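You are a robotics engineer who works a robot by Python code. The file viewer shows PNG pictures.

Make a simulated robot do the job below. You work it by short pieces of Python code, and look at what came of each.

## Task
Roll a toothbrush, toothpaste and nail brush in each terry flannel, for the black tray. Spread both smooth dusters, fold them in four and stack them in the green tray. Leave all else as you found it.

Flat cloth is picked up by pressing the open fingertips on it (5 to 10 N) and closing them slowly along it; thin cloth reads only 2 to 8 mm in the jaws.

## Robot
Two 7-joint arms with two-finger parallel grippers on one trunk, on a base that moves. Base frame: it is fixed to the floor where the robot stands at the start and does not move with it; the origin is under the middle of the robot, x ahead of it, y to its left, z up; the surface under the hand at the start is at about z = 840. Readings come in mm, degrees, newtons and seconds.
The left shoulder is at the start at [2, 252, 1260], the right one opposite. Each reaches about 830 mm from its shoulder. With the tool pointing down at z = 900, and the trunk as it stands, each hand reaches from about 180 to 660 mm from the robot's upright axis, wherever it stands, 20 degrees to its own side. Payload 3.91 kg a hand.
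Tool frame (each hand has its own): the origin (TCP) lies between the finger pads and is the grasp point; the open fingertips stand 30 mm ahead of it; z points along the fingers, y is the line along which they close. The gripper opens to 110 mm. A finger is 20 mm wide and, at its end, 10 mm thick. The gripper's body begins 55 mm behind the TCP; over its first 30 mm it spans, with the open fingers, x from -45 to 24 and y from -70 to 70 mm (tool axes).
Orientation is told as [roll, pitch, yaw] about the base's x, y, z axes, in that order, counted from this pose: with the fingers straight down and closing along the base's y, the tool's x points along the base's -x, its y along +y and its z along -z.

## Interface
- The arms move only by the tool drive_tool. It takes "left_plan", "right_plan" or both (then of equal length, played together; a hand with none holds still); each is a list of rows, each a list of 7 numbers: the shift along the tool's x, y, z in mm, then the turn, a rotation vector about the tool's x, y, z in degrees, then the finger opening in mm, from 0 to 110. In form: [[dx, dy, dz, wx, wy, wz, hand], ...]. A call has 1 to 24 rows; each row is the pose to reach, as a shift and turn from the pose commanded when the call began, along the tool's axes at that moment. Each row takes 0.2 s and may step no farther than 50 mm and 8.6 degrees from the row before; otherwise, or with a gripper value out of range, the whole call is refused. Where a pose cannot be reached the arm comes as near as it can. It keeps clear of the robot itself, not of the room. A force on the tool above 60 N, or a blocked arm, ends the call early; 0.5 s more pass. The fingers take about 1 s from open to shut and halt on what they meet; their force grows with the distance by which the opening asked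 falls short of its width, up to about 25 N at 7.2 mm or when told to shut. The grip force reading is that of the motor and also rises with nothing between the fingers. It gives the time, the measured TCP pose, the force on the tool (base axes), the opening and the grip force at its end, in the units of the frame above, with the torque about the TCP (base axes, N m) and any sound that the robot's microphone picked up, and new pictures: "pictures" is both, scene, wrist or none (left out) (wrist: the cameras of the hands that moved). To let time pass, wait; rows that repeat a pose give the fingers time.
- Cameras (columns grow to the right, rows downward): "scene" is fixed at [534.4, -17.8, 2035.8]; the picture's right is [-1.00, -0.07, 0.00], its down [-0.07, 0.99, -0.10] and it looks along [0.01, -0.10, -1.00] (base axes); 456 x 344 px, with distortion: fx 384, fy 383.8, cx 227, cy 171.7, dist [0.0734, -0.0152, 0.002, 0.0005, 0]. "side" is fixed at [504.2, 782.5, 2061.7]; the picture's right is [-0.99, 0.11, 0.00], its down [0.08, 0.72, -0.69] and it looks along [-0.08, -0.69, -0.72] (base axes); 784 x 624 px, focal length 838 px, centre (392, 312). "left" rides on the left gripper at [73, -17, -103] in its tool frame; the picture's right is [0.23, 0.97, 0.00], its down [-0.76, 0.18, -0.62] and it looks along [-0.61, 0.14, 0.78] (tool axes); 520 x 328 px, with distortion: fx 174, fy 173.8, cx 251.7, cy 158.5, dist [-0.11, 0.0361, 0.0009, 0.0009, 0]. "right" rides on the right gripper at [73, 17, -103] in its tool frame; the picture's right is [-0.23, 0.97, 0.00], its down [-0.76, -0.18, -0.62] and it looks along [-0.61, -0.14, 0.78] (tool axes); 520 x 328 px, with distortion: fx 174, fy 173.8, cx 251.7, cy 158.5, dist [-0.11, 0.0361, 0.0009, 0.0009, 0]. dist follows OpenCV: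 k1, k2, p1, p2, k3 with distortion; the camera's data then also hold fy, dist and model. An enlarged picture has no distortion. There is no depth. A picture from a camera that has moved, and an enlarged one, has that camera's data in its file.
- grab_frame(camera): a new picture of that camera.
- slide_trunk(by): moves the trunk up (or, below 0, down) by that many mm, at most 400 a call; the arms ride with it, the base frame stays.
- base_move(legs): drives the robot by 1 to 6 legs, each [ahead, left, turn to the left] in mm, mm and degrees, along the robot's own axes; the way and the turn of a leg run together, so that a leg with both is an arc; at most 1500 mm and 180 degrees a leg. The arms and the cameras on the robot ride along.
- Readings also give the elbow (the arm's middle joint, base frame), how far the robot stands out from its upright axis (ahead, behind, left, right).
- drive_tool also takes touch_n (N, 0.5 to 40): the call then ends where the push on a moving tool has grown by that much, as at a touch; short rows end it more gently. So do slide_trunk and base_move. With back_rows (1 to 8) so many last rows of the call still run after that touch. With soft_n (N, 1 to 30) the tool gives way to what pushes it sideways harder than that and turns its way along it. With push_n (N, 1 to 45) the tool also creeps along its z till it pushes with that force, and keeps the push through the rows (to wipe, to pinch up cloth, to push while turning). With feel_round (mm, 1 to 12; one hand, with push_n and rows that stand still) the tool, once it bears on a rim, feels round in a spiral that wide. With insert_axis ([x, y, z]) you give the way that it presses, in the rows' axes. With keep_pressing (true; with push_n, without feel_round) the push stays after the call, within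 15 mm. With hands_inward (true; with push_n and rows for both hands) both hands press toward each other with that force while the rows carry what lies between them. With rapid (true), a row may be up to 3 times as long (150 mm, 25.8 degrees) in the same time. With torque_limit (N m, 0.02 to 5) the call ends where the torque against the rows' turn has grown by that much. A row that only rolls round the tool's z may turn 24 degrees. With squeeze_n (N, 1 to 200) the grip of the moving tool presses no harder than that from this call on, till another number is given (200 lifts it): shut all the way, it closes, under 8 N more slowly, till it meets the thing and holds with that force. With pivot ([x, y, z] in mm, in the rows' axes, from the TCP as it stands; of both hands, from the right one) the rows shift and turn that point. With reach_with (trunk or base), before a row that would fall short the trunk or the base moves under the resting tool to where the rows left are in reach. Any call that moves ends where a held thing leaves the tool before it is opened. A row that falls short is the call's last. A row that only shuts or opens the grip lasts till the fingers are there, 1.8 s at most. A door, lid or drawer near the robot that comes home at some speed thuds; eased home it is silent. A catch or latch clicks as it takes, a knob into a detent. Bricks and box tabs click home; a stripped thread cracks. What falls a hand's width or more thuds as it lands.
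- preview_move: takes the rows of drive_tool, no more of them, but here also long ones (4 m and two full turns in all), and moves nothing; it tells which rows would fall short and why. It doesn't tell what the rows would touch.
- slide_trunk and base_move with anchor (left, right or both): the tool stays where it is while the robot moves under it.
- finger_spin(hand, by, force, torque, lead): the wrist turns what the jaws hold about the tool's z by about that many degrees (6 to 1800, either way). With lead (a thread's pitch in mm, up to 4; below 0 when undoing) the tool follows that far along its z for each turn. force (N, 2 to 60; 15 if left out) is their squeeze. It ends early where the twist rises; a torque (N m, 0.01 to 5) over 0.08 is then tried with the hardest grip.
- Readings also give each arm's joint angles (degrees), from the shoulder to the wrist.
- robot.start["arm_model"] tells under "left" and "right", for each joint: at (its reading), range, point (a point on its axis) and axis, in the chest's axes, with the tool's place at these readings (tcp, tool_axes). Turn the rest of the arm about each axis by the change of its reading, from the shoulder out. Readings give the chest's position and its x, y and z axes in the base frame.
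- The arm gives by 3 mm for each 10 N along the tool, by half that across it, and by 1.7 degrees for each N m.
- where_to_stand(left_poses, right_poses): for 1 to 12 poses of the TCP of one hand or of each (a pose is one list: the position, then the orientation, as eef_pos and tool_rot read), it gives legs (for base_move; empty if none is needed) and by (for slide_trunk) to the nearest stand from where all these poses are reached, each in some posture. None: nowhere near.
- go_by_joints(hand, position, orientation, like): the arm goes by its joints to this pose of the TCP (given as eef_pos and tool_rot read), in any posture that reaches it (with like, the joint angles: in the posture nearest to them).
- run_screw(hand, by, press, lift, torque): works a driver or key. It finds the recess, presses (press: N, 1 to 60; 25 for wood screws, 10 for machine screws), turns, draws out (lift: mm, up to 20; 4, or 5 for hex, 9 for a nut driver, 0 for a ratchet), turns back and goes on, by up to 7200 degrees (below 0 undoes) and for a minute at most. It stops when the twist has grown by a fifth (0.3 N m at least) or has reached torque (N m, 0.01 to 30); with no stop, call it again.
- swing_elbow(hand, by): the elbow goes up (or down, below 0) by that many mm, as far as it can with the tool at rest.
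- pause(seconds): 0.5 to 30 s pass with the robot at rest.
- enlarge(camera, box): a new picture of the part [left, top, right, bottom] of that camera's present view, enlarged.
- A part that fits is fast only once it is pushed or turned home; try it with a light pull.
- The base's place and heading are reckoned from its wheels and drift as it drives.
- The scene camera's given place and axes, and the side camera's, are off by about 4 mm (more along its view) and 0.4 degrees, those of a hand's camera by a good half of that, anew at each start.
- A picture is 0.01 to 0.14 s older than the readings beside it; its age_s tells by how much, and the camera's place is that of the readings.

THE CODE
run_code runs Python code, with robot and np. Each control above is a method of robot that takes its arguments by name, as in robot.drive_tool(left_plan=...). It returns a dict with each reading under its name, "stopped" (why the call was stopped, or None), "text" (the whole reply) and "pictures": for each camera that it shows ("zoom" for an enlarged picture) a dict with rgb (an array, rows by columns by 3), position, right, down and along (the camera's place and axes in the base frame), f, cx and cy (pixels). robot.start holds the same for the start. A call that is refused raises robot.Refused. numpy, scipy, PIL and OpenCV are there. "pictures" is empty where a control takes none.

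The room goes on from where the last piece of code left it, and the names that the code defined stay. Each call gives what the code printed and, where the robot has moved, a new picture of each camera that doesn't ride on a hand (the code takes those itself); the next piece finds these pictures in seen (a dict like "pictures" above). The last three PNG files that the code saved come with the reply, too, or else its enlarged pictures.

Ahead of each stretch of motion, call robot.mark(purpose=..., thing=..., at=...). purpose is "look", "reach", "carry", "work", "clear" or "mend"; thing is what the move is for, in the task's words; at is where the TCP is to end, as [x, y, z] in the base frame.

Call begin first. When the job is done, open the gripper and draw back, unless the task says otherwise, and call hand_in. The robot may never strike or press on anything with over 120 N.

Request:
begin()

```text
The code runs in /workdir/runs/start0.
time: 0.0
left_eef_pos: [402.2, 164.5, 1396.3]
left_tool_rot: [-0.4, -0.2, 0.3]
left_contact_force: [0.0, 0.0, 0.0]
left_moment: [0.0, 0.0, 0.0]
left_width: 110.0
left_gripper_force: 0.2
left_joint angles: [152.8, 26.2, -116.7, 82.0, -42.3, 99.8, -131.6]
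left_elbow: [186.9, 375.1, 1509.9]
right_eef_pos: [463.7, -137.8, 1444.6]
right_tool_rot: [-0.1, 0.5, 0.2]
right_contact_force: [0.0, 0.0, 0.0]
right_moment: [0.0, 0.0, 0.0]
right_width: 110.0
right_gripper_force: 0.0
right_joint angles: [151.2, 7.2, -130.5, 49.4, -32.1, 107.7, -149.1]
right_elbow: [211.8, -271.0, 1519.9]
trunk travel left (down, up): [-514.0, 0.0]
robot x, y, heading: [2.3, 0.4, -0.2]
stands out: [520.0, 280.0, 450.0, 350.0]
chest position: [-17.6, 0.1, 1262.6]
chest axes: [[0.9929, 0.0, -0.1193], [0.0, 1.0, 0.0], [0.1193, 0.0, 0.9929]]
at 0 s; pictures: scene, side
```

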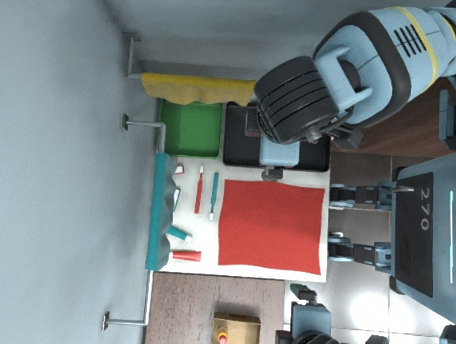

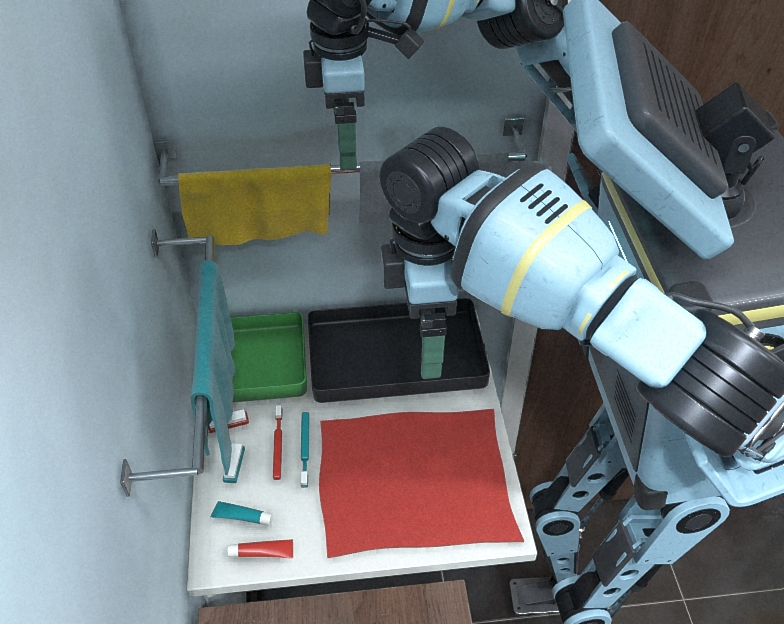

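```python
from PIL import Image
import cv2, json
print(robot.start.keys())
print({k:(v if k not in('pictures',) else None) for k,v in robot.start.items()})
def save(p,name,scale=1):
    im=Image.fromarray(p['rgb'])
    if scale!=1: im=im.resize((int(im.width*scale),int(im.height*scale)),Image.LANCZOS)
    im.save(name)
l=robot.grab_frame(camera='left'); r=robot.grab_frame(camera='right')
print(l.keys(), l['pictures'].keys())
save(l['pictures']['left'],'l.png',2); save(r['pictures']['right'],'r.png',2)
z=robot.enlarge(camera='side',box=[130,90,560,620])
print({k:v for k,v in z['pictures']['zoom'].items() if k!='rgb'}, z['pictures']['zoom']['rgb'].shape)
save(z['pictures']['zoom'],'z.png')
```

```text
dict_keys(['stopped', 'text', 'time', 'left_eef_pos', 'left_tool_rot', 'left_contact_force', 'left_moment', 'left_width', 'left_gripper_force', 'left_joint angles', 'left_elbow', 'right_eef_pos', 'right_tool_rot', 'right_contact_force', 'right_moment', 'right_width', 'right_gripper_force', 'right_joint angles', 'right_elbow', 'trunk travel left (down, up)', 'robot x, y, heading', 'stands out', 'chest position', 'chest axes', 'pictures', 'arm_model'])
{'stopped': None, 'text': 'time: 0.0\nleft_eef_pos: [402.2, 164.5, 1396.3]\nleft_tool_rot: [-0.4, -0.2, 0.3]\nleft_contact_force: [0.0, 0.0, 0.0]\nleft_moment: [0.0, 0.0, 0.0]\nleft_width: 110.0\nleft_gripper_force: 0.2\nleft_joint angles: [152.8, 26.2, -116.7, 82.0, -42.3, 99.8, -131.6]\nleft_elbow: [186.9, 375.1, 1509.9]\nright_eef_pos: [463.7, -137.8, 1444.6]\nright_tool_rot: [-0.1, 0.5, 0.2]\nright_contact_force: [0.0, 0.0, 0.0]\nright_moment: [0.0, 0.0, 0.0]\nright_width: 110.0\nright_gripper_force: 0.0\nright_joint angles: [151.2, 7.2, -130.5, 49.4, -32.1, 107.7, -149.1]\nright_elbow: [211.8, -271.0, 1519.9]\ntrunk travel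 left (down, up): [-514.0, 0.0]\nrobot x, y, heading: [2.3, 0.4, -0.2]\nstands out: [520.0, 280.0, 450.0, 350.0]\nchest position: [-17.6, 0.1, 1262.6]\nchest axes: [[0.9929, 0.0, -0.1193], [0.0, 1.0, 0.0], [0.1193, 0.0, 0.9929]]', 'time': 0.0, 'left_eef_pos': [402.2, 164.5, 1396.3], 'left_tool_rot': [-0.4, -0.2, 0.3], 'left_contact_force': [0.0, 0.0, 0.0], 'left_moment': [0.0, 0.0, 0.0], 'left_width': 110.0, 'left_gripper_force': 0.2, 'left_joint angles': [152.8, 26.2, -116.7, 82.0, -42.3, 99.8, -131.6], 'left_elbow': [186.9, 375.1, 1509.9], 'right_eef_pos': [463.7, -137.8, 1444.6], 'right_tool_rot': [-0.1, 0.5, 0.2], 'right_contact_force': [0.0, 0.0, 0.0], 'right_moment': [0.0, 0.0, 0.0], 'right_width': 110.0, 'right_gripper_force': 0.0, 'right_joint angles': [151.2, 7.2, -130.5, 49.4, -32.1, 107.7, -149.1], 'right_elbow': [211.8, -271.0, 1519.9], 'trunk travel left (down, up)': [-514.0, 0.0], 'robot x, y, heading': [2.3, 0.4, -0.2], 'stands out': [520.0, 280.0, 450.0, 350.0], 'chest position': [-17.6, 0.1, 1262.6], 'chest axes': [[0.9929, 0.0, -0.1193], [0.0, 1.0, 0.0], [0.1193, 0.0, 0.9929]], 'pictures': None, 'arm_model': {'left': {'at': [152.79, 26.15, -116.7, 81.99, -42.29, 99.78, -131.55], 'range': [[-66.0, 170.0], [-23.0, 147.0], [-147.0, 147.0], [2.0, 144.0], [-164.0, 164.0], [-115.0, 115.0], [-172.0, 172.0]], 'point': [[20.0, 182.0, 0.0], [20.0, 252.0, 0.0], [61.0, 296.0, 79.7], [174.0, 374.6, 270.0], [245.8, 319.0, 318.2], [377.6, 166.0, 371.3], [384.4, 165.6, 316.8]], 'axis': [[0.0, -1.0, 0.0], [-0.8893, 0.0, 0.4572], [-0.4104, -0.4408, -0.7983], [0.704, 0.4033, -0.5846], [-0.6311, 0.7327, -0.2546], [0.7399, 0.6672, 0.0859], [-0.1223, 0.0078, 0.9925]], 'slides': [False, False, False, False, False, False, False], 'tcp': [400.9, 164.5, 182.8], 'tool_axes': [[-0.9925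, -0.0053, -0.1222], [-0.0043, 1.0, -0.0084], [0.1223, -0.0078, -0.9925]]}, 'right': {'at': [151.23, 7.17, -130.48, 49.44, -32.07, 107.66, -149.14], 'range': [[-66.0, 170.0], [-23.0, 147.0], [-147.0, 147.0], [2.0, 144.0], [-164.0, 164.0], [-115.0, 115.0], [-172.0, 172.0]], 'point': [[20.0, -182.0, 0.0], [20.0, -252.0, 0.0], [67.7, -264.5, 86.8], [197.3, -270.9, 282.6], [272.7, -240.1, 345.3], [435.1, -137.3, 427.1], [441.2, -137.4, 372.4]], 'axis': [[0.0, -1.0, 0.0], [0.8766, 0.0, -0.4813], [0.4775, -0.1248, 0.8697], [-0.6278, 0.6441, 0.4371], [0.7775, 0.4922, 0.3914], [-0.5123, 0.8567, -0.0595], [0.1115, -0.0023, -0.9938]], 'slides': [False, False, False, False, False, False, False], 'tcp': [456.3, -137.7, 238.3], 'tool_axes': [[-0.9938, -0.0032, -0.1115], [-0.0029, 1.0, -0.0027], [0.1115, -0.0023, -0.9938]]}}}
dict_keys(['stopped', 'text', 'taken', 'pictures']) dict_keys(['left'])
{'position': array([ 504.2,  782.5, 2061.7]), 'right': array([-0.9936,  0.113 ,  0.    ]), 'down': array([ 0.0818,  0.7192, -0.69  ]), 'along': array([-0.078 , -0.6856, -0.7238]), 'f': 986.2, 'cx': 447.3, 'cy': 261.4, 'age_s': 0.019} (624, 784, 3)
at 0 s; pictures: l.png, r.png, z.png
```

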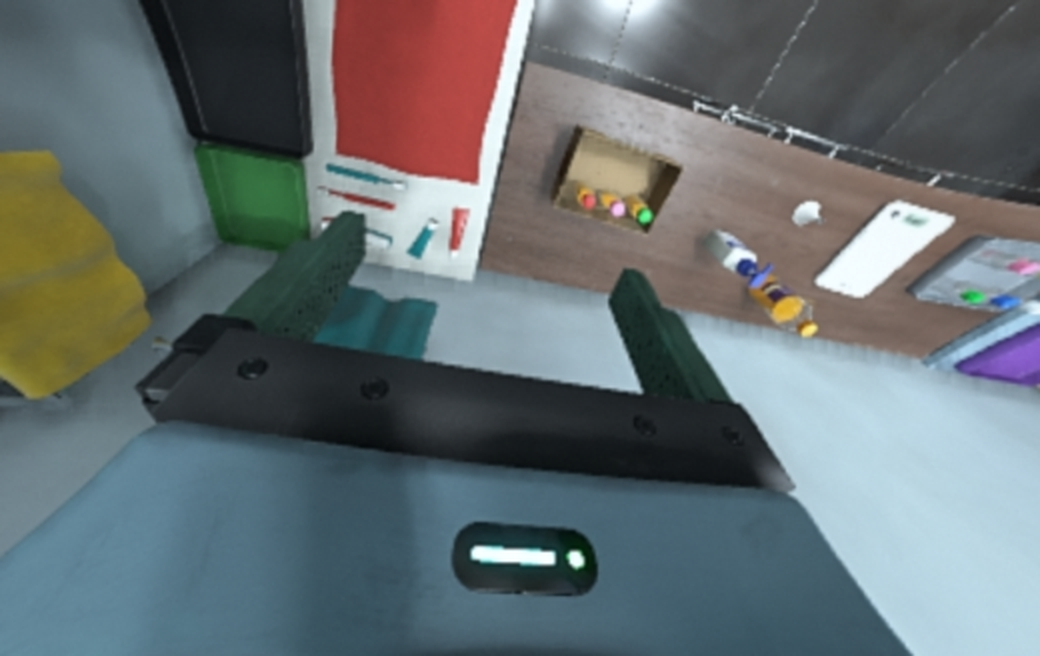

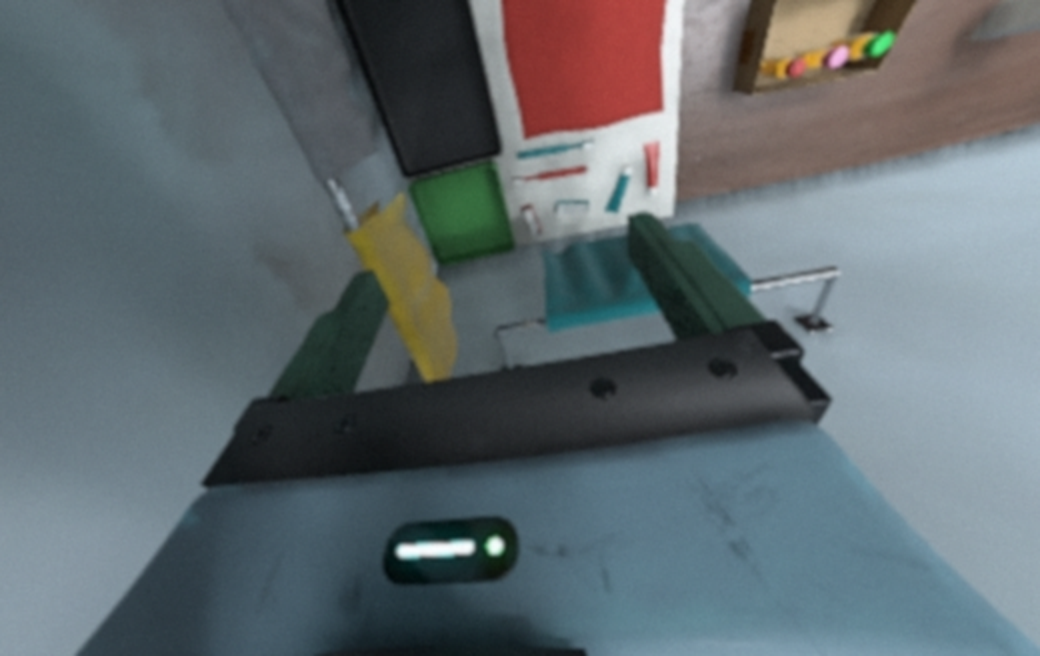

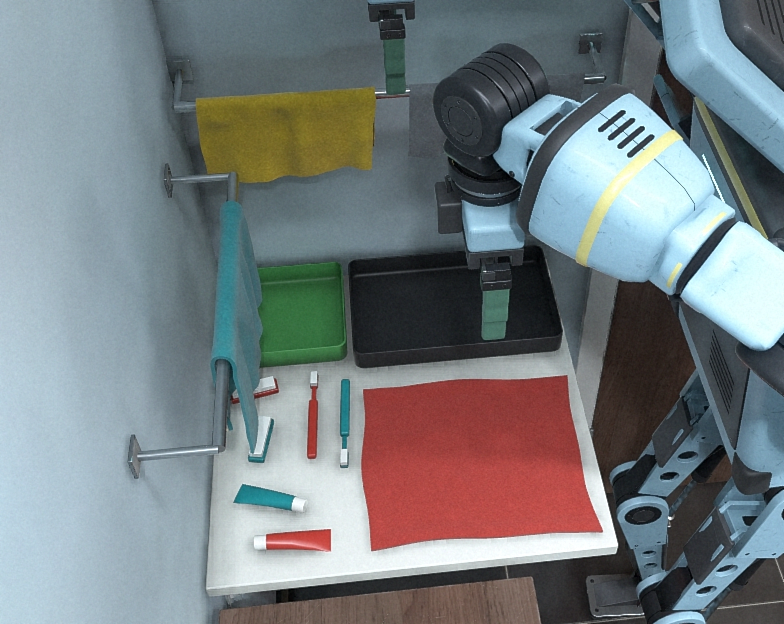

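```python
def zoom(cam,box,name):
    z=robot.enlarge(camera=cam,box=box)['pictures']['zoom']
    save(z,name); return z
z1=zoom('side',[300,390,540,580],'z1.png')
z2=zoom('side',[150,120,400,300],'z2.png')
z3=zoom('side',[140,300,340,590],'z3.png')
```

```text
at 0 s; pictures: z1.png, z2.png, z3.png
```

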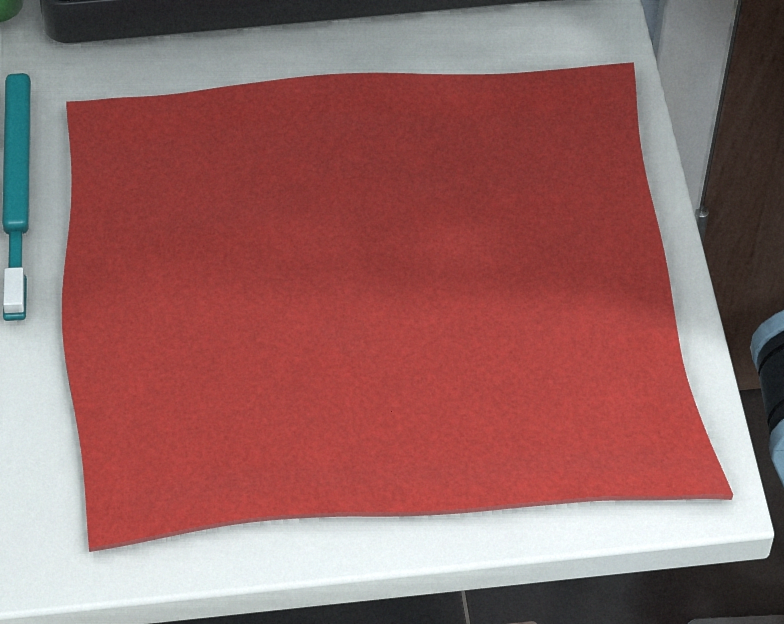

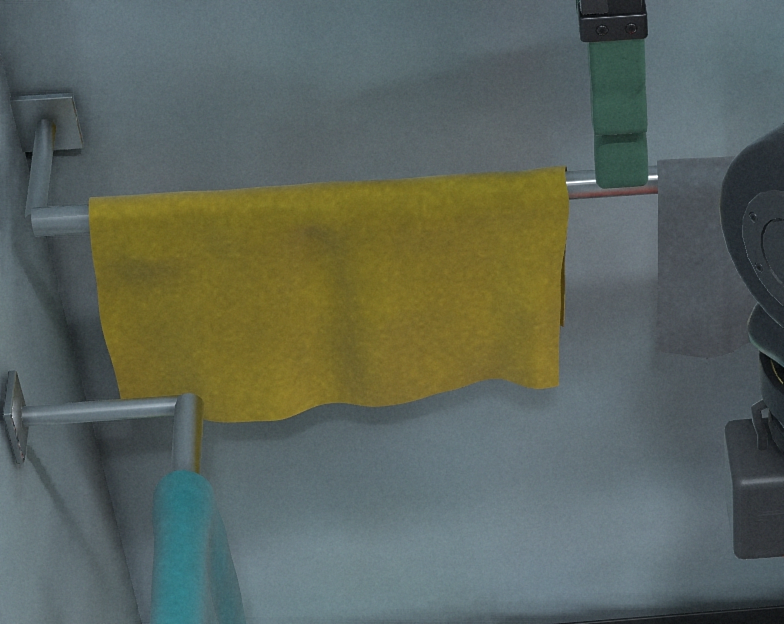

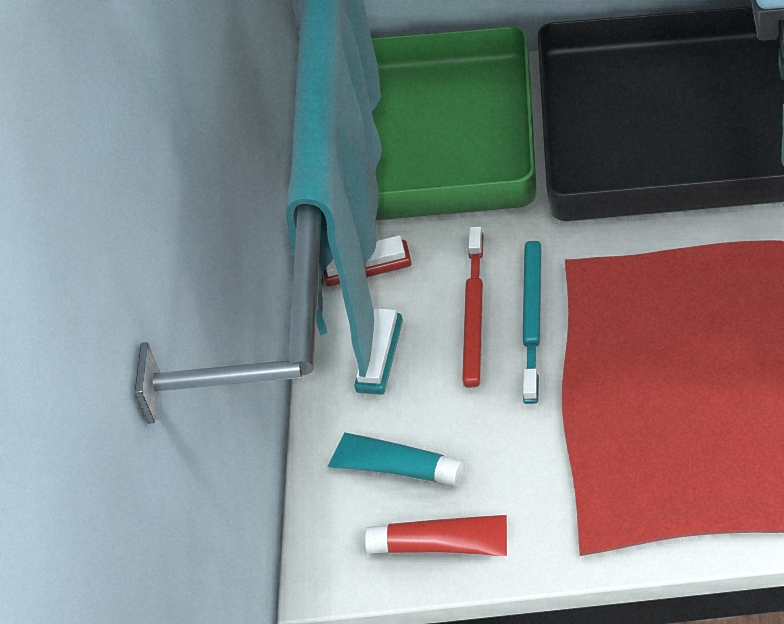

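```python
z1=zoom('side',[180,340,290,480],'z1.png')
z2=zoom('side',[280,140,410,245],'z2.png')
z3=zoom('side',[300,480,430,580],'z3.png')
```

```text
at 0 s; pictures: z1.png, z2.png, z3.png
```

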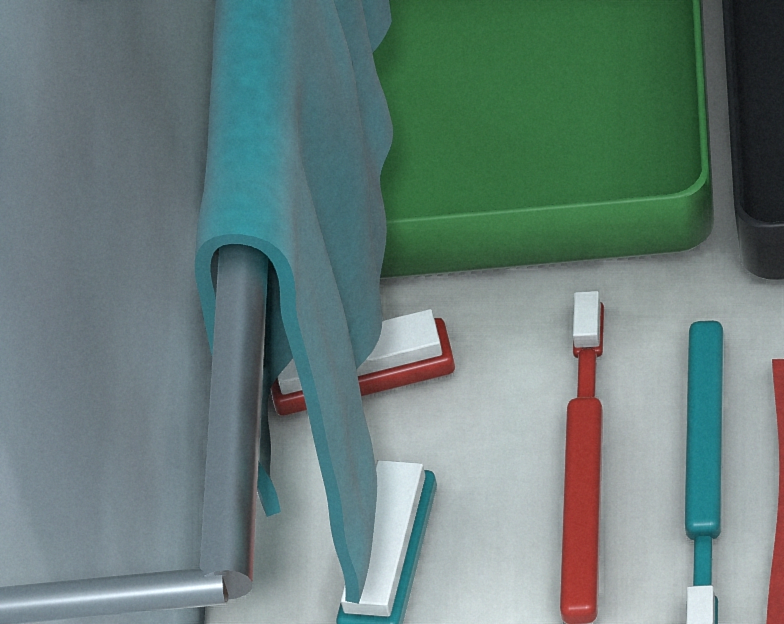

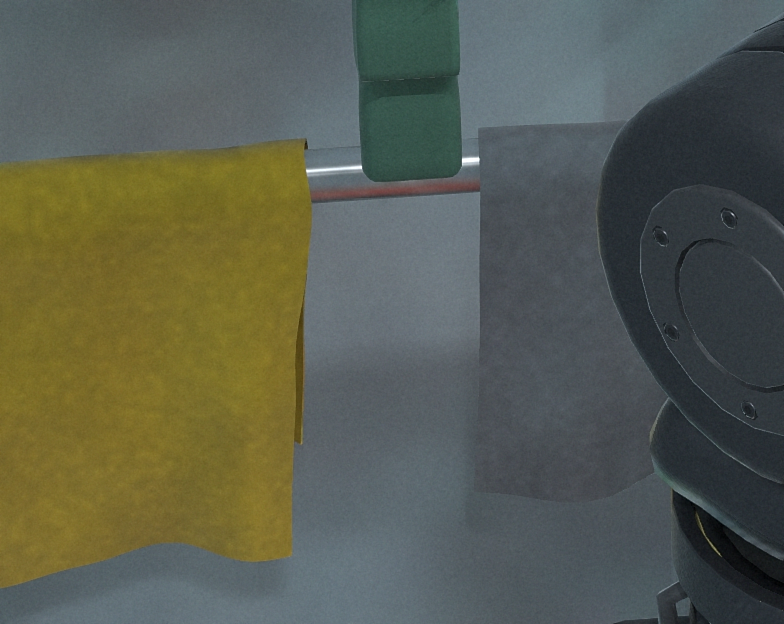

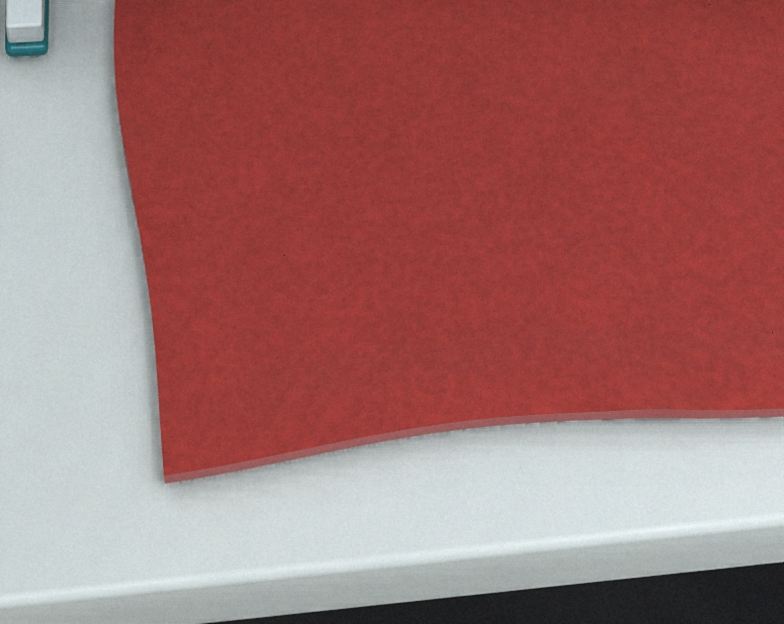

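```python
z1=zoom('scene',[100,20,340,200],'z1.png')
z2=zoom('scene',[100,140,350,340],'z2.png')
z3=zoom('side',[440,90,570,200],'z3.png')
for z in (z1,z2): print({k:v for k,v in z.items() if k!='rgb'}, z['rgb'].shape)
```

```text
{'position': array([ 534.4,  -17.8, 2035.8]), 'right': array([-0.9976, -0.0695,  0.    ]), 'down': array([-0.0692,  0.9928, -0.0975]), 'along': array([ 0.0068, -0.0972, -0.9952]), 'f': 735.1, 'cx': 241.1, 'cy': 290.4, 'age_s': 0.045} (347, 456, 3)
{'position': array([ 534.4,  -17.8, 2035.8]), 'right': array([-0.9976, -0.0695,  0.    ]), 'down': array([-0.0692,  0.9928, -0.0975]), 'along': array([ 0.0068, -0.0972, -0.9952]), 'f': 674.3, 'cx': 231.4, 'cy': 55.5, 'age_s': 0.045} (347, 456, 3)
at 0 s; pictures: z1.png, z2.png, z3.png
```

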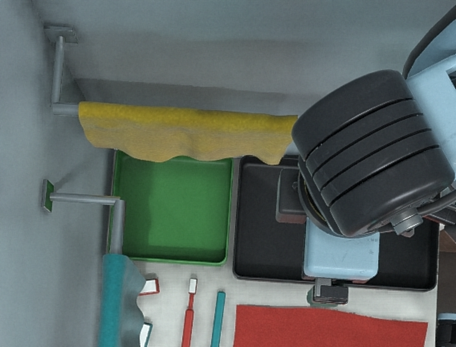

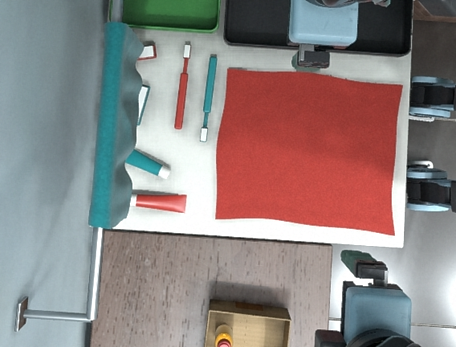

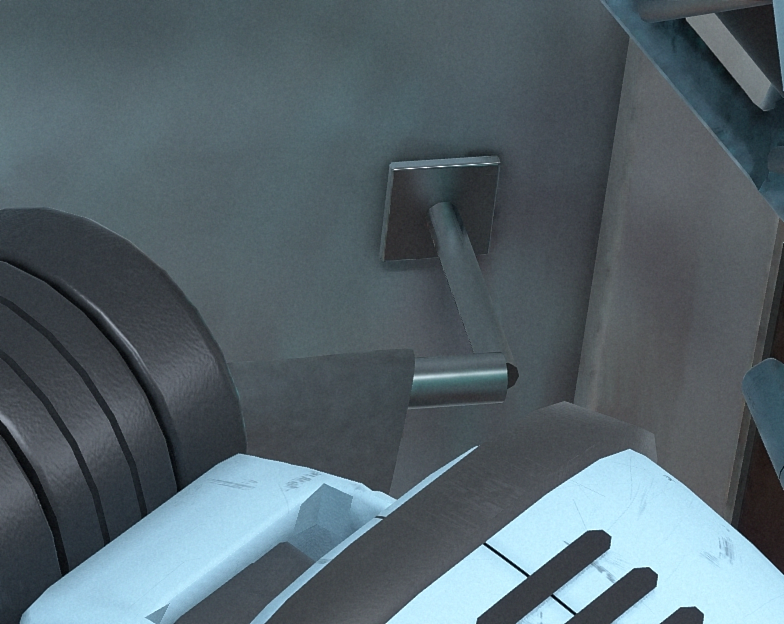

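```python
from scipy.spatial.transform import Rotation as Rot
from PIL import ImageDraw
def ray(p,u,v):
    x=(u-p['cx'])/p['f']; y=(v-p['cy'])/p.get('fy',p['f'])
    if p.get('dist') is not None:
        K=np.array([[p['f'],0,p['cx']],[0,p.get('fy',p['f']),p['cy']],[0,0,1.]])
        q=cv2.undistortPointsIter(np.array([[[u,v]]],float),K,np.array(p['dist'],float),None,None,(3,100,1e-10))[0,0]
        x,y=q
    d=np.array(p['along'])+x*np.array(p['right'])+y*np.array(p['down'])
    return np.array(p['position'],float),d/np.linalg.norm(d)
def onz(p,u,v,z):
    o,d=ray(p,u,v); return o+d*(z-o[2])/d[2]
def onplane(p,u,v,n,c):
    o,d=ray(p,u,v); n=np.array(n,float); return o+d*(c-n@o)/(n@d)
def tri(*obs):
    A=np.zeros((3,3)); b=np.zeros(3); R=[]
    for p,u,v in obs:
        o,d=ray(p,u,v); M=np.eye(3)-np.outer(d,d); A+=M; b+=M@o; R.append((o,M))
    X=np.linalg.solve(A,b)
    return X.round(1),[round(float(np.linalg.norm(M@(X-o))),1) for o,M in R]
def proj(p,X):
    X=np.atleast_2d(np.array(X,float))-np.array(p['position'])
    c=np.stack([X@np.array(p['right']),X@np.array(p['down']),X@np.array(p['along'])],1)
    x=c[:,0]/c[:,2]; y=c[:,1]/c[:,2]
    if p.get('dist') is not None:
        k1,k2,p1,p2,k3=p['dist']; r2=x*x+y*y; k=1+k1*r2+k2*r2**2+k3*r2**3
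        x,y=x*k+2*p1*x*y+p2*(r2+2*x*x), y*k+p1*(r2+2*y*y)+2*p2*x*y
    return np.stack([p['cx']+p['f']*x,p['cy']+p.get('fy',p['f'])*y],1)
def zm(cam,box): return robot.enlarge(camera=cam,box=box)['pictures']['zoom']
def gsave(p,name,scale=2,step=50):
    im=Image.fromarray(p['rgb']); im=im.resize((int(im.width*scale),int(im.height*scale)),Image.LANCZOS)
    d=ImageDraw.Draw(im); H,W=p['rgb'].shape[:2]
    for u in range(0,W,step):
        for v in range(0,H,step):
            x=(u+.5)*scale;y=(v+.5)*scale
            d.line([x-3,y,x+3,y],fill=(255,255,0)); d.line([x,y-3,x,y+3],fill=(255,255,0))
        d.text(((u+.5)*scale+2,2),str(u),fill=(255,255,0))
    for v in range(0,H,step): d.text((2,(v+.5)*scale+2),str(v),fill=(255,255,0))
    im.save(name)
print({k:v for k,v in robot.start['pictures']['scene'].items() if k!='rgb'})
print({k:v for k,v in l['pictures']['left'].items() if k!='rgb'})
A1=zm('scene',[135,145,335,295]); gsave(A1,'a1.png',2.5)
B1=zm('side',[170,290,550,610]); gsave(B1,'b1.png',1.5)
```

```text
{'position': array([ 534.4,  -17.8, 2035.8]), 'right': array([-0.9976, -0.0695,  0.    ]), 'down': array([-0.0692,  0.9928, -0.0975]), 'along': array([ 0.0068, -0.0972, -0.9952]), 'f': 384.0, 'cx': 227.0, 'cy': 171.7, 'fy': 383.8, 'dist': array([ 0.0734, -0.0152,  0.002 ,  0.0005,  0.    ]), 'model': 'radial', 'age_s': 0.045}
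{'position': array([ 328.6,  147.9, 1499.6]), 'right': array([-0.2328,  0.9725, -0.0086]), 'down': array([0.7586, 0.1871, 0.624 ]), 'along': array([ 0.6085,  0.1388, -0.7814]), 'f': 174.0, 'cx': 251.7, 'cy': 158.5, 'fy': 173.8, 'dist': array([-0.11  ,  0.0361,  0.0009,  0.0009,  0.    ]), 'model': 'radial', 'age_s': 0.046}
at 0 s; pictures: a1.png, b1.png
```

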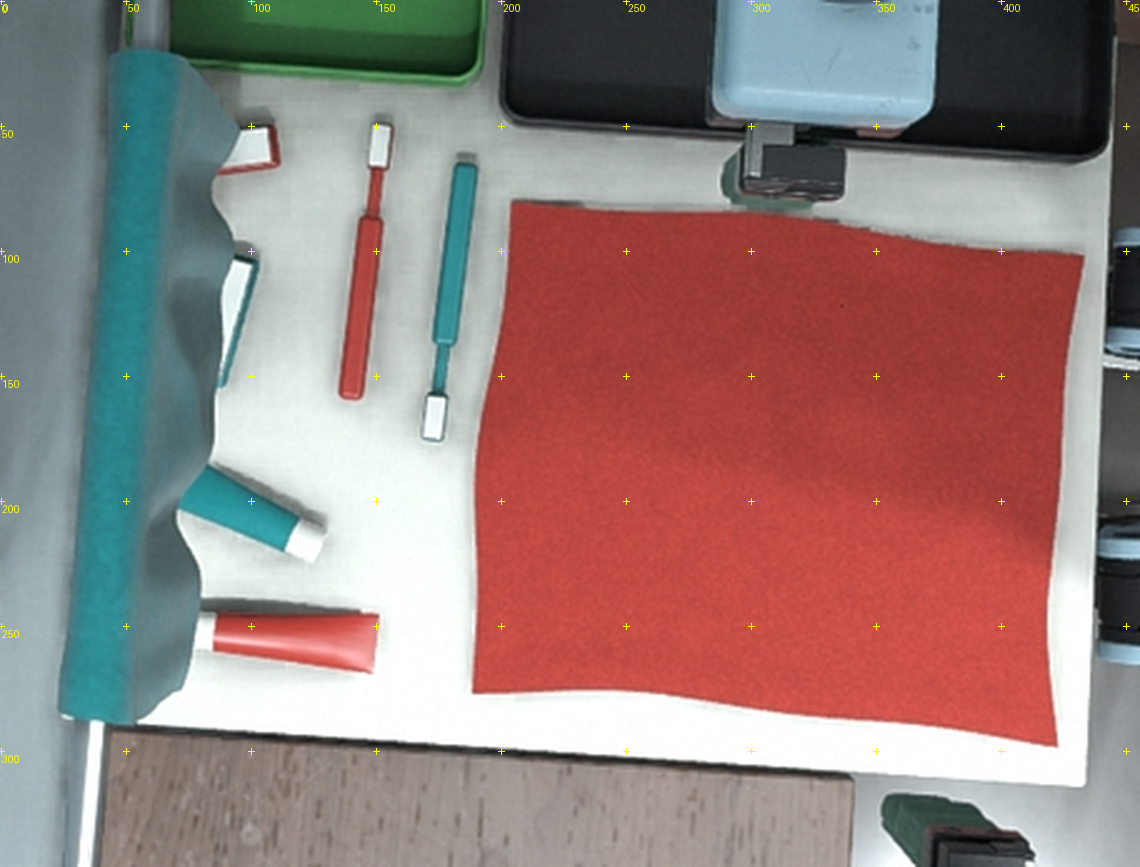

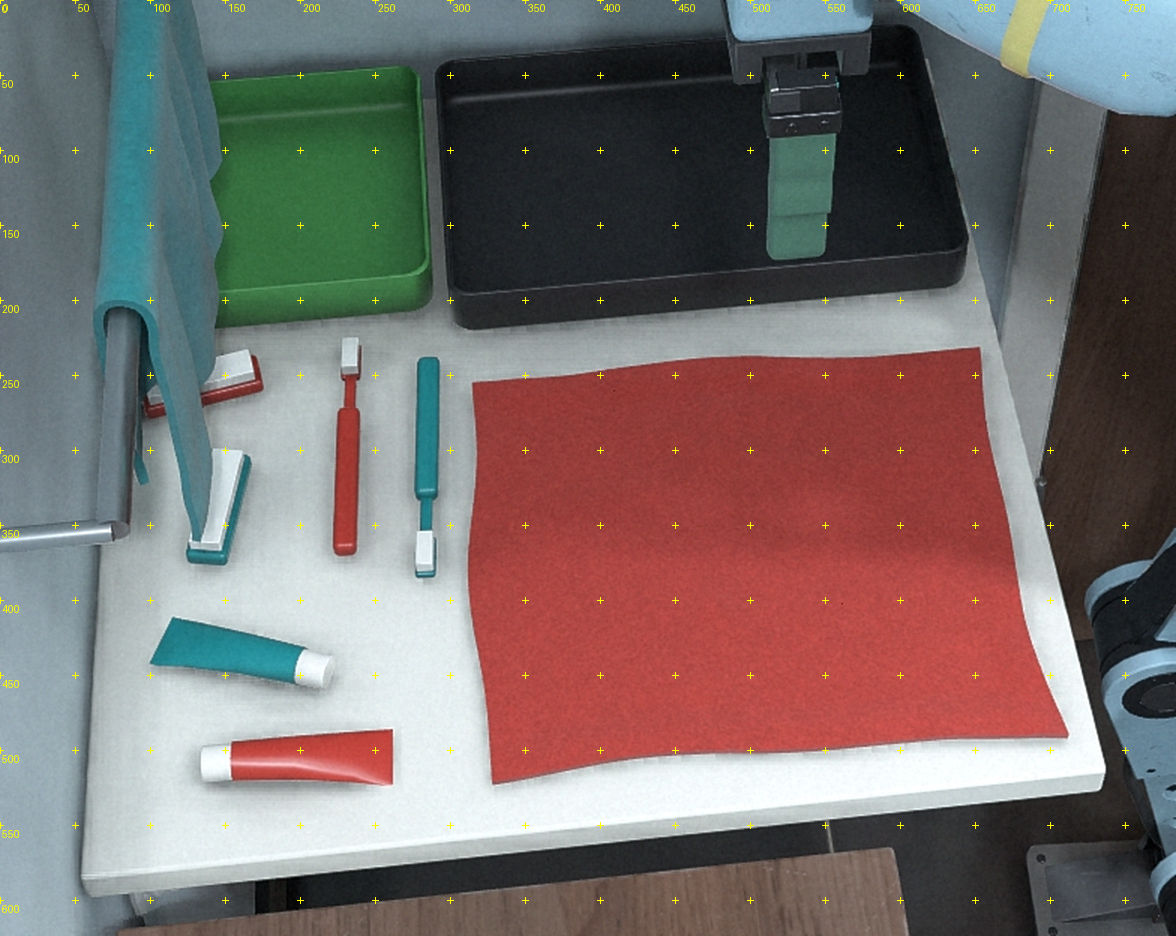

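```python
def a(u,v,s=2.5): return (u/s-0.5+0.5/s, v/s-0.5+0.5/s)
pts={'c_fr':((511,200),(472,382)),'c_nr':((1084,255),(980,347)),'c_nl':((1058,746),(1068,735)),'c_fl':((472,693),(493,782)),
'table_nl':((1085,786),(1105,768)),'paste_r_end1':((379,613),(393,729)),'paste_r_end2':((374,673),(393,785)),
'tealtop_end':((82,716),(122,304)), 'redbr_bristle':((380,145),(350,350)),'tealbr_bristle':((434,415),(424,546))}
for k,(p,q) in pts.items():
    print(k,tri((A1,*a(*p)),(B1,*a(*q,1.5))), onz(A1,*a(*p),843).round(1), onz(B1,*a(*q,1.5),843).round(1))
A2=zm('scene',[105,20,265,140]); gsave(A2,'a2.png',2.5)
B2=zm('side',[140,125,400,330]); gsave(B2,'b2.png',1.5)
```

```text
c_fr (array([ 539.6, -111.3,  854.5]), [9.1, 9.1]) [ 548.9 -112.1  843. ] [ 530.7 -119.9  843. ]
c_nr (array([ 228.5, -103.7,  850.3]), [9.8, 9.8]) [ 236.8 -103.8  843. ] [ 216.7 -111.   843. ]
c_nl (array([230.9, 157.1, 847.6]), [8.8, 8.8]) [238.8 157.7 843. ] [220.8 153.5 843. ]
c_fl (array([542.3, 150.4, 851.7]), [8.7, 8.7]) [551.1 151.8 843. ] [533.9 145.8 843. ]
table_nl (array([215. , 177.3, 845.1]), [8.9, 8.9]) [223.6 177.5 843. ] [205.3 174.9 843. ]
paste_r_end1 (array([594.5, 112.4, 850.6]), [8.7, 8.7]) [603.7 113.4 843. ] [586.2 108.3 843. ]
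paste_r_end2 (array([595.3, 144.1, 848.3]), [8.3, 8.3]) [604. 145. 843.] [587.3 141.4 843. ]
tealtop_end (array([ 675.7,  113.1, 1236.9]), [7.7, 7.7]) [757.1 178.2 843. ] [ 746.1 -205.   843. ]
redbr_bristle (array([ 611.5, -134.8,  866.9]), [9.0, 9.0]) [ 622.2 -137.1  843. ] [ 604.4 -152.7  843. ]
tealbr_bristle (array([572.5,   6.1, 862.2]), [8.8, 8.8]) [582.1   6.6 843. ] [564.7  -6.2 843. ]
at 0 s; pictures: a2.png, b2.png
```

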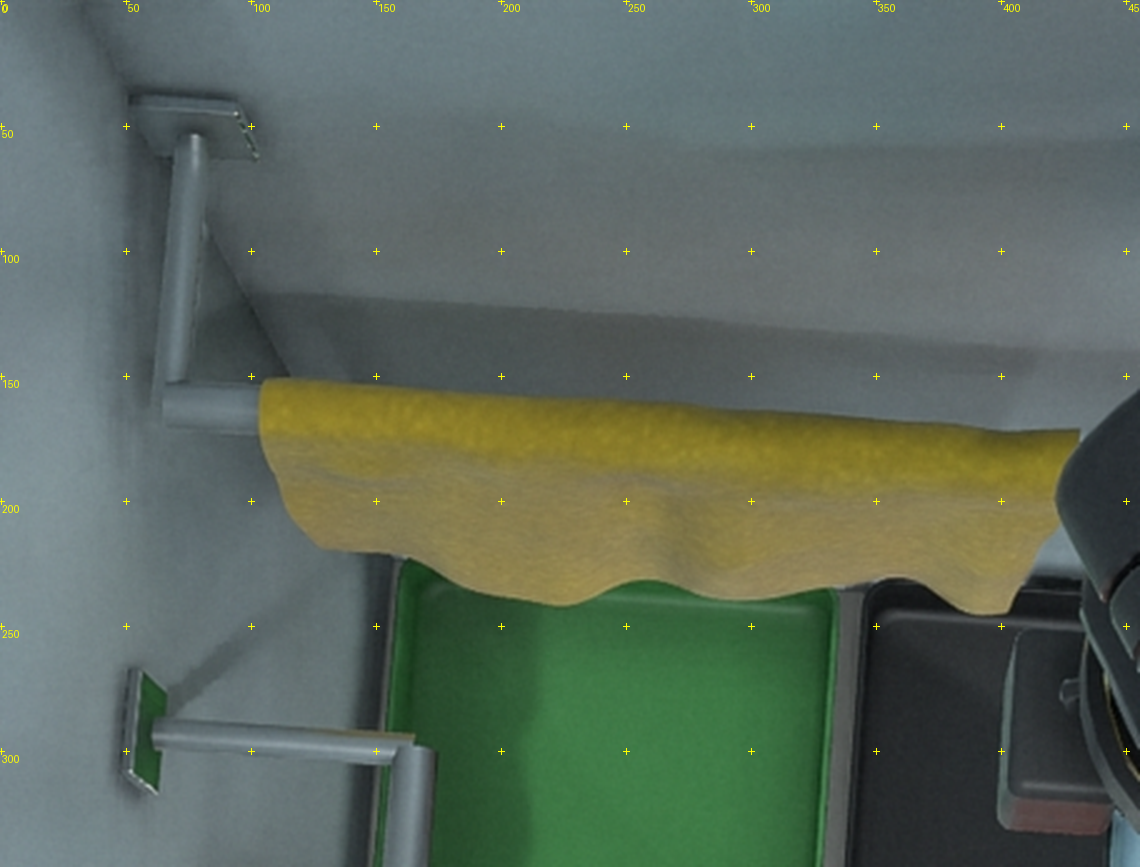

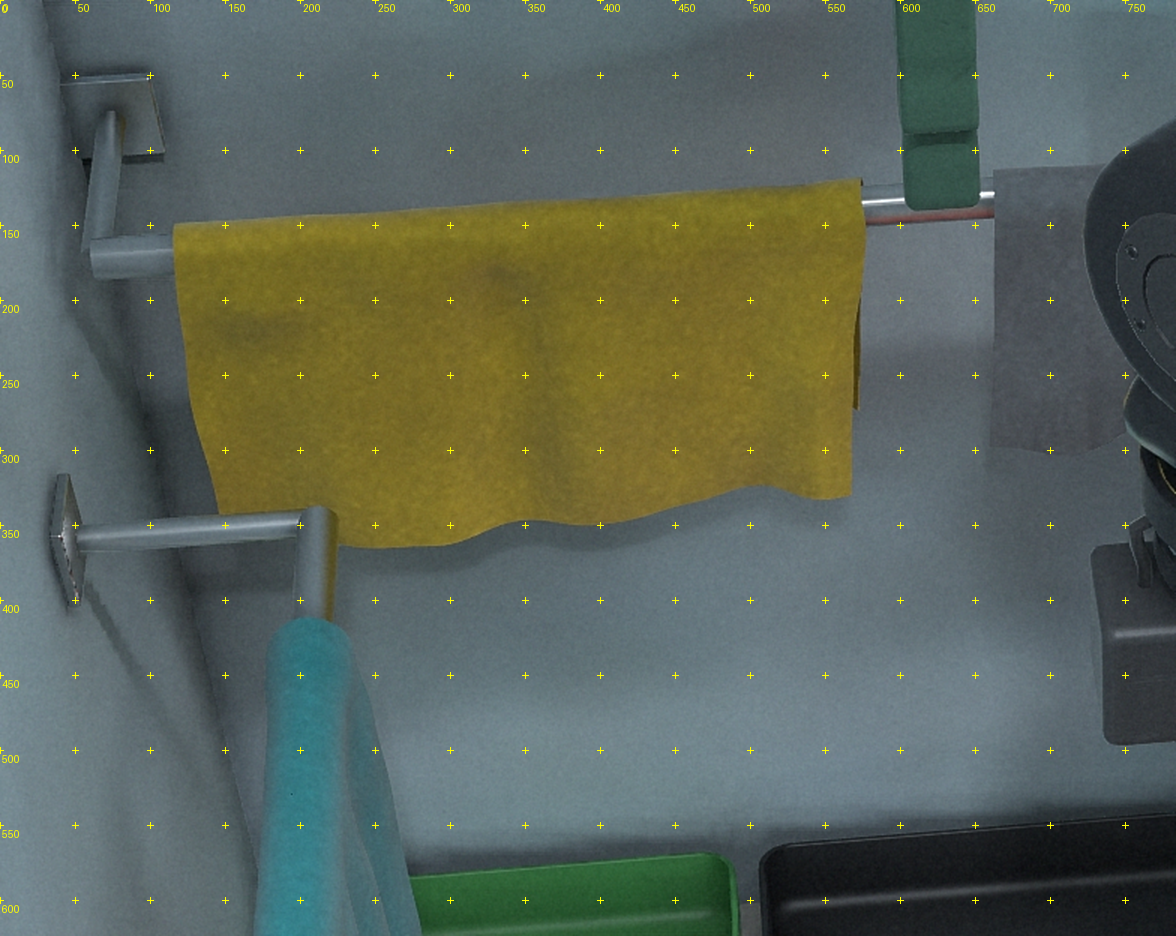

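```python
L1=zm('left',[150,0,270,150]); gsave(L1,'a1.png',2.5)
R1=zm('right',[190,20,360,140]); gsave(R1,'a2.png',2.5)
print(L1['rgb'].shape,{k:v for k,v in L1.items() if k!='rgb'})
R2=zm('right',[130,60,440,200]); gsave(R2,'a3.png',2.5)
```

```text
(327, 520, 3) {'position': array([ 328.6,  147.9, 1499.6]), 'right': array([-0.2328,  0.9725, -0.0086]), 'down': array([0.7586, 0.1871, 0.624 ]), 'along': array([ 0.6085,  0.1388, -0.7814]), 'f': 344.5, 'cx': 350.9, 'cy': 344.2, 'age_s': 0.046}
at 0 s; pictures: a1.png, a2.png, a3.png
```

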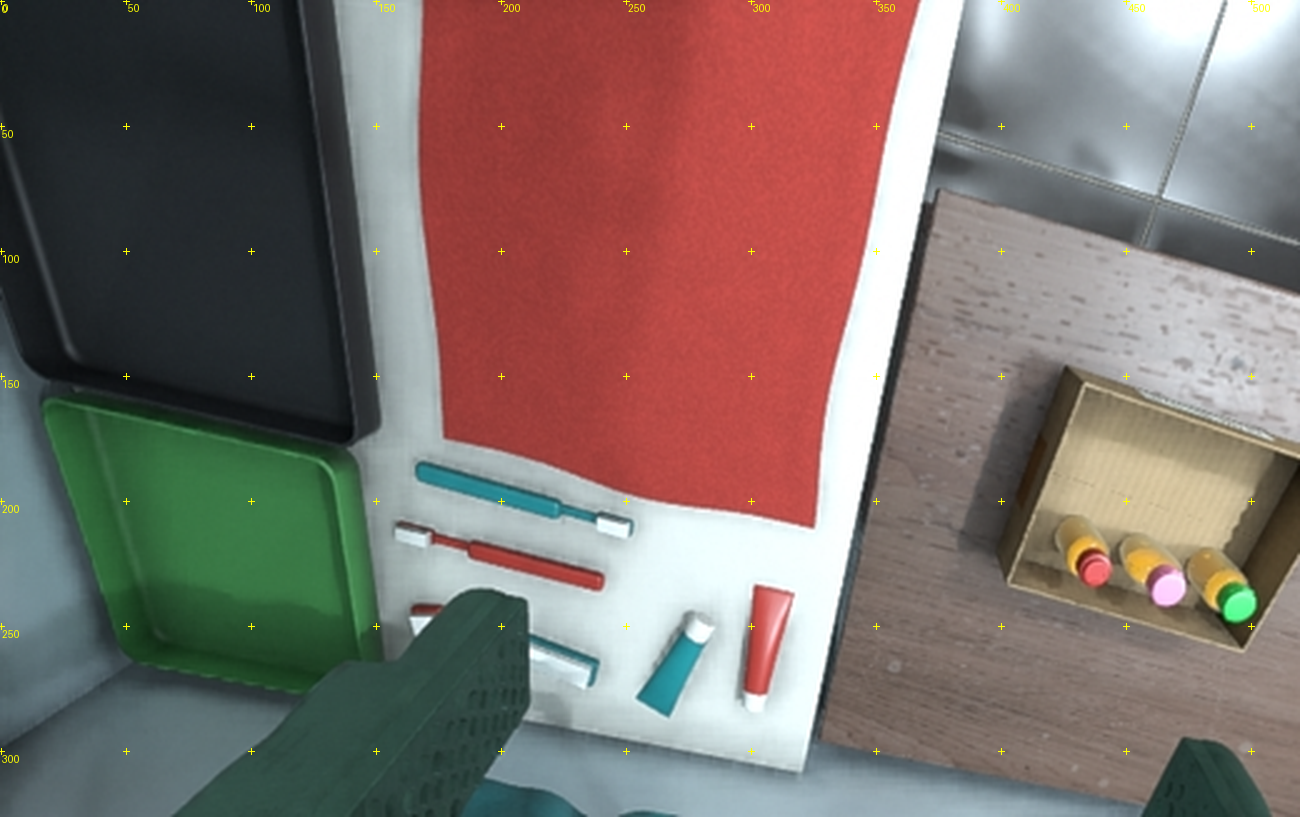

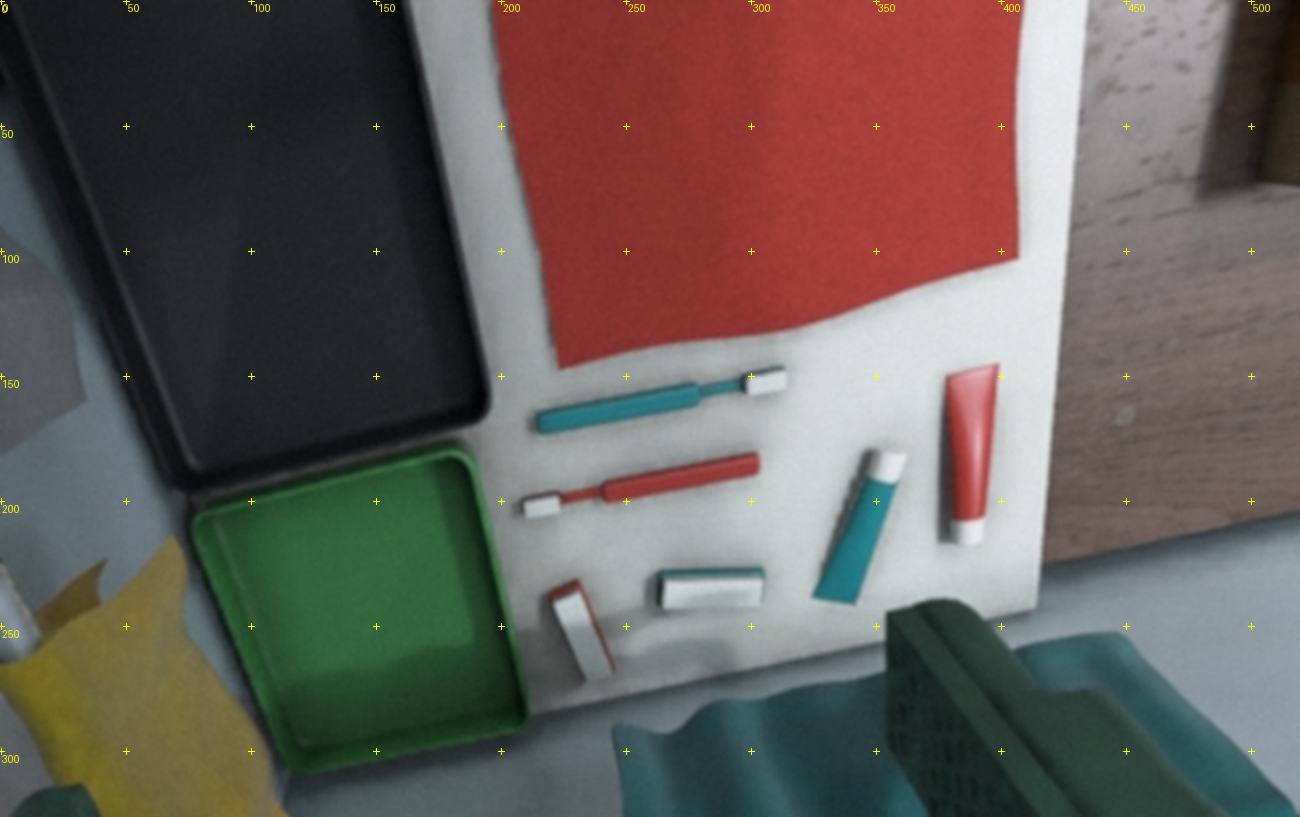

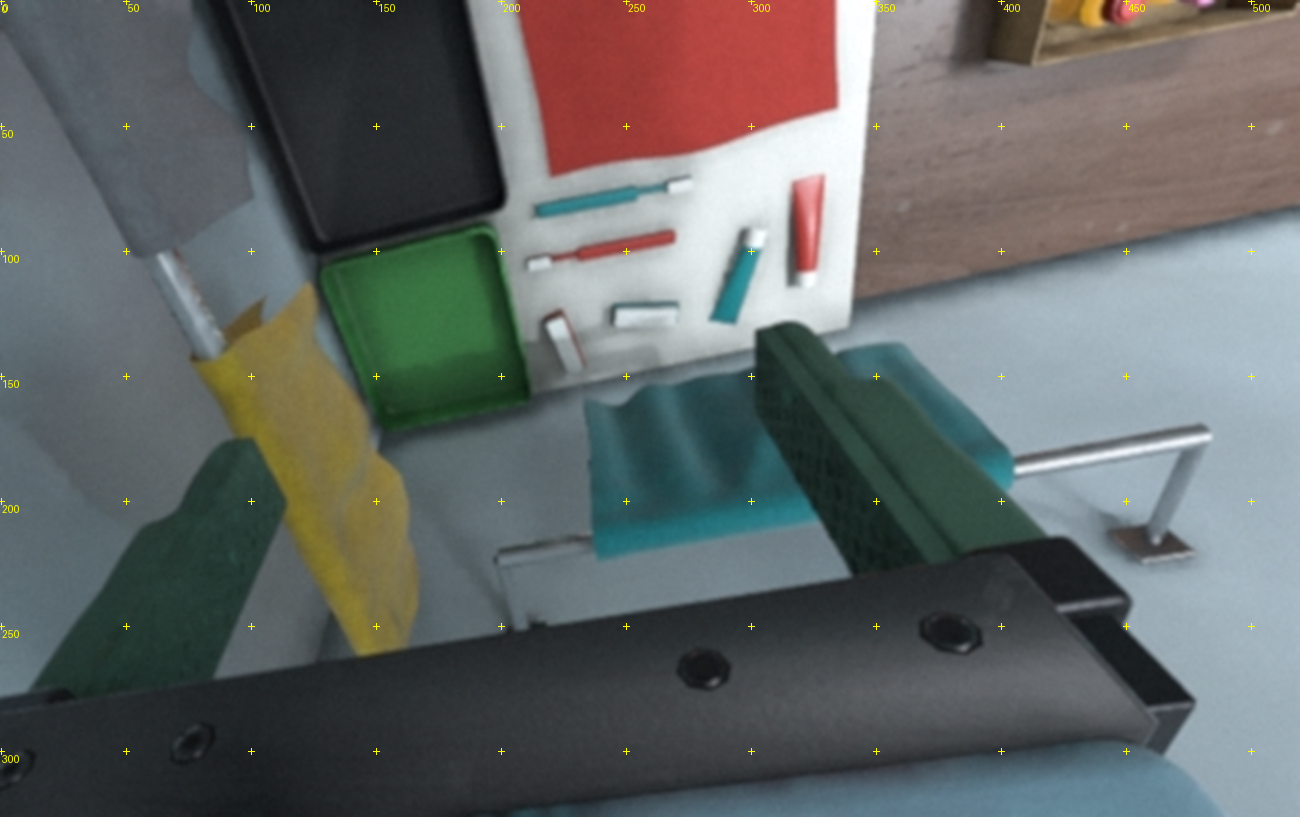

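```python
from scipy.optimize import least_squares
R0=np.diag([-1.,1,-1])
def toolR(rpy): return Rot.from_euler('xyz',rpy,degrees=True).as_matrix()@R0
st=robot.start
print(toolR(st['left_tool_rot']).round(3))
A3=zm('scene',[270,265,340,320]); gsave(A3,'a1.png',2.5)
B3=zm('side',[390,300,480,390]); gsave(B3,'a2.png',1.5)
B4=zm('side',[305,95,395,185]); gsave(B4,'a3.png',1.5)
for h in('left','right'):
    T=np.array(st[h+'_eef_pos']);Rm=toolR(st[h+'_tool_rot'])
    for s in(1,-1):
        X=[T+Rm@[sx*10,s*yy,30] for sx in(1,-1) for yy in (55,65)]
        for nm,p,sc in(('A3',A3,2.5),('B3',B3,1.5),('B4',B4,1.5)):
            q=(proj(p,X)+.5)*sc
            if (q>0).all() and (q[:,0]<1200).all() and (q[:,1]<950).all(): print(h,s,nm,q.round(0).tolist())
```

```text
[[-1.    -0.005  0.004]
 [-0.005  1.    -0.007]
 [-0.003 -0.007 -1.   ]]
left 1 B3 [[605.0, 764.0], [620.0, 839.0], [413.0, 781.0], [427.0, 857.0]]
left -1 A3 [[587.0, 420.0], [591.0, 324.0], [399.0, 408.0], [403.0, 312.0]]
right 1 B4 [[640.0, 786.0], [647.0, 835.0], [477.0, 798.0], [483.0, 848.0]]
right -1 B4 [[568.0, 278.0], [561.0, 235.0], [415.0, 289.0], [410.0, 246.0]]
at 0 s; pictures: a1.png, a2.png, a3.png
```

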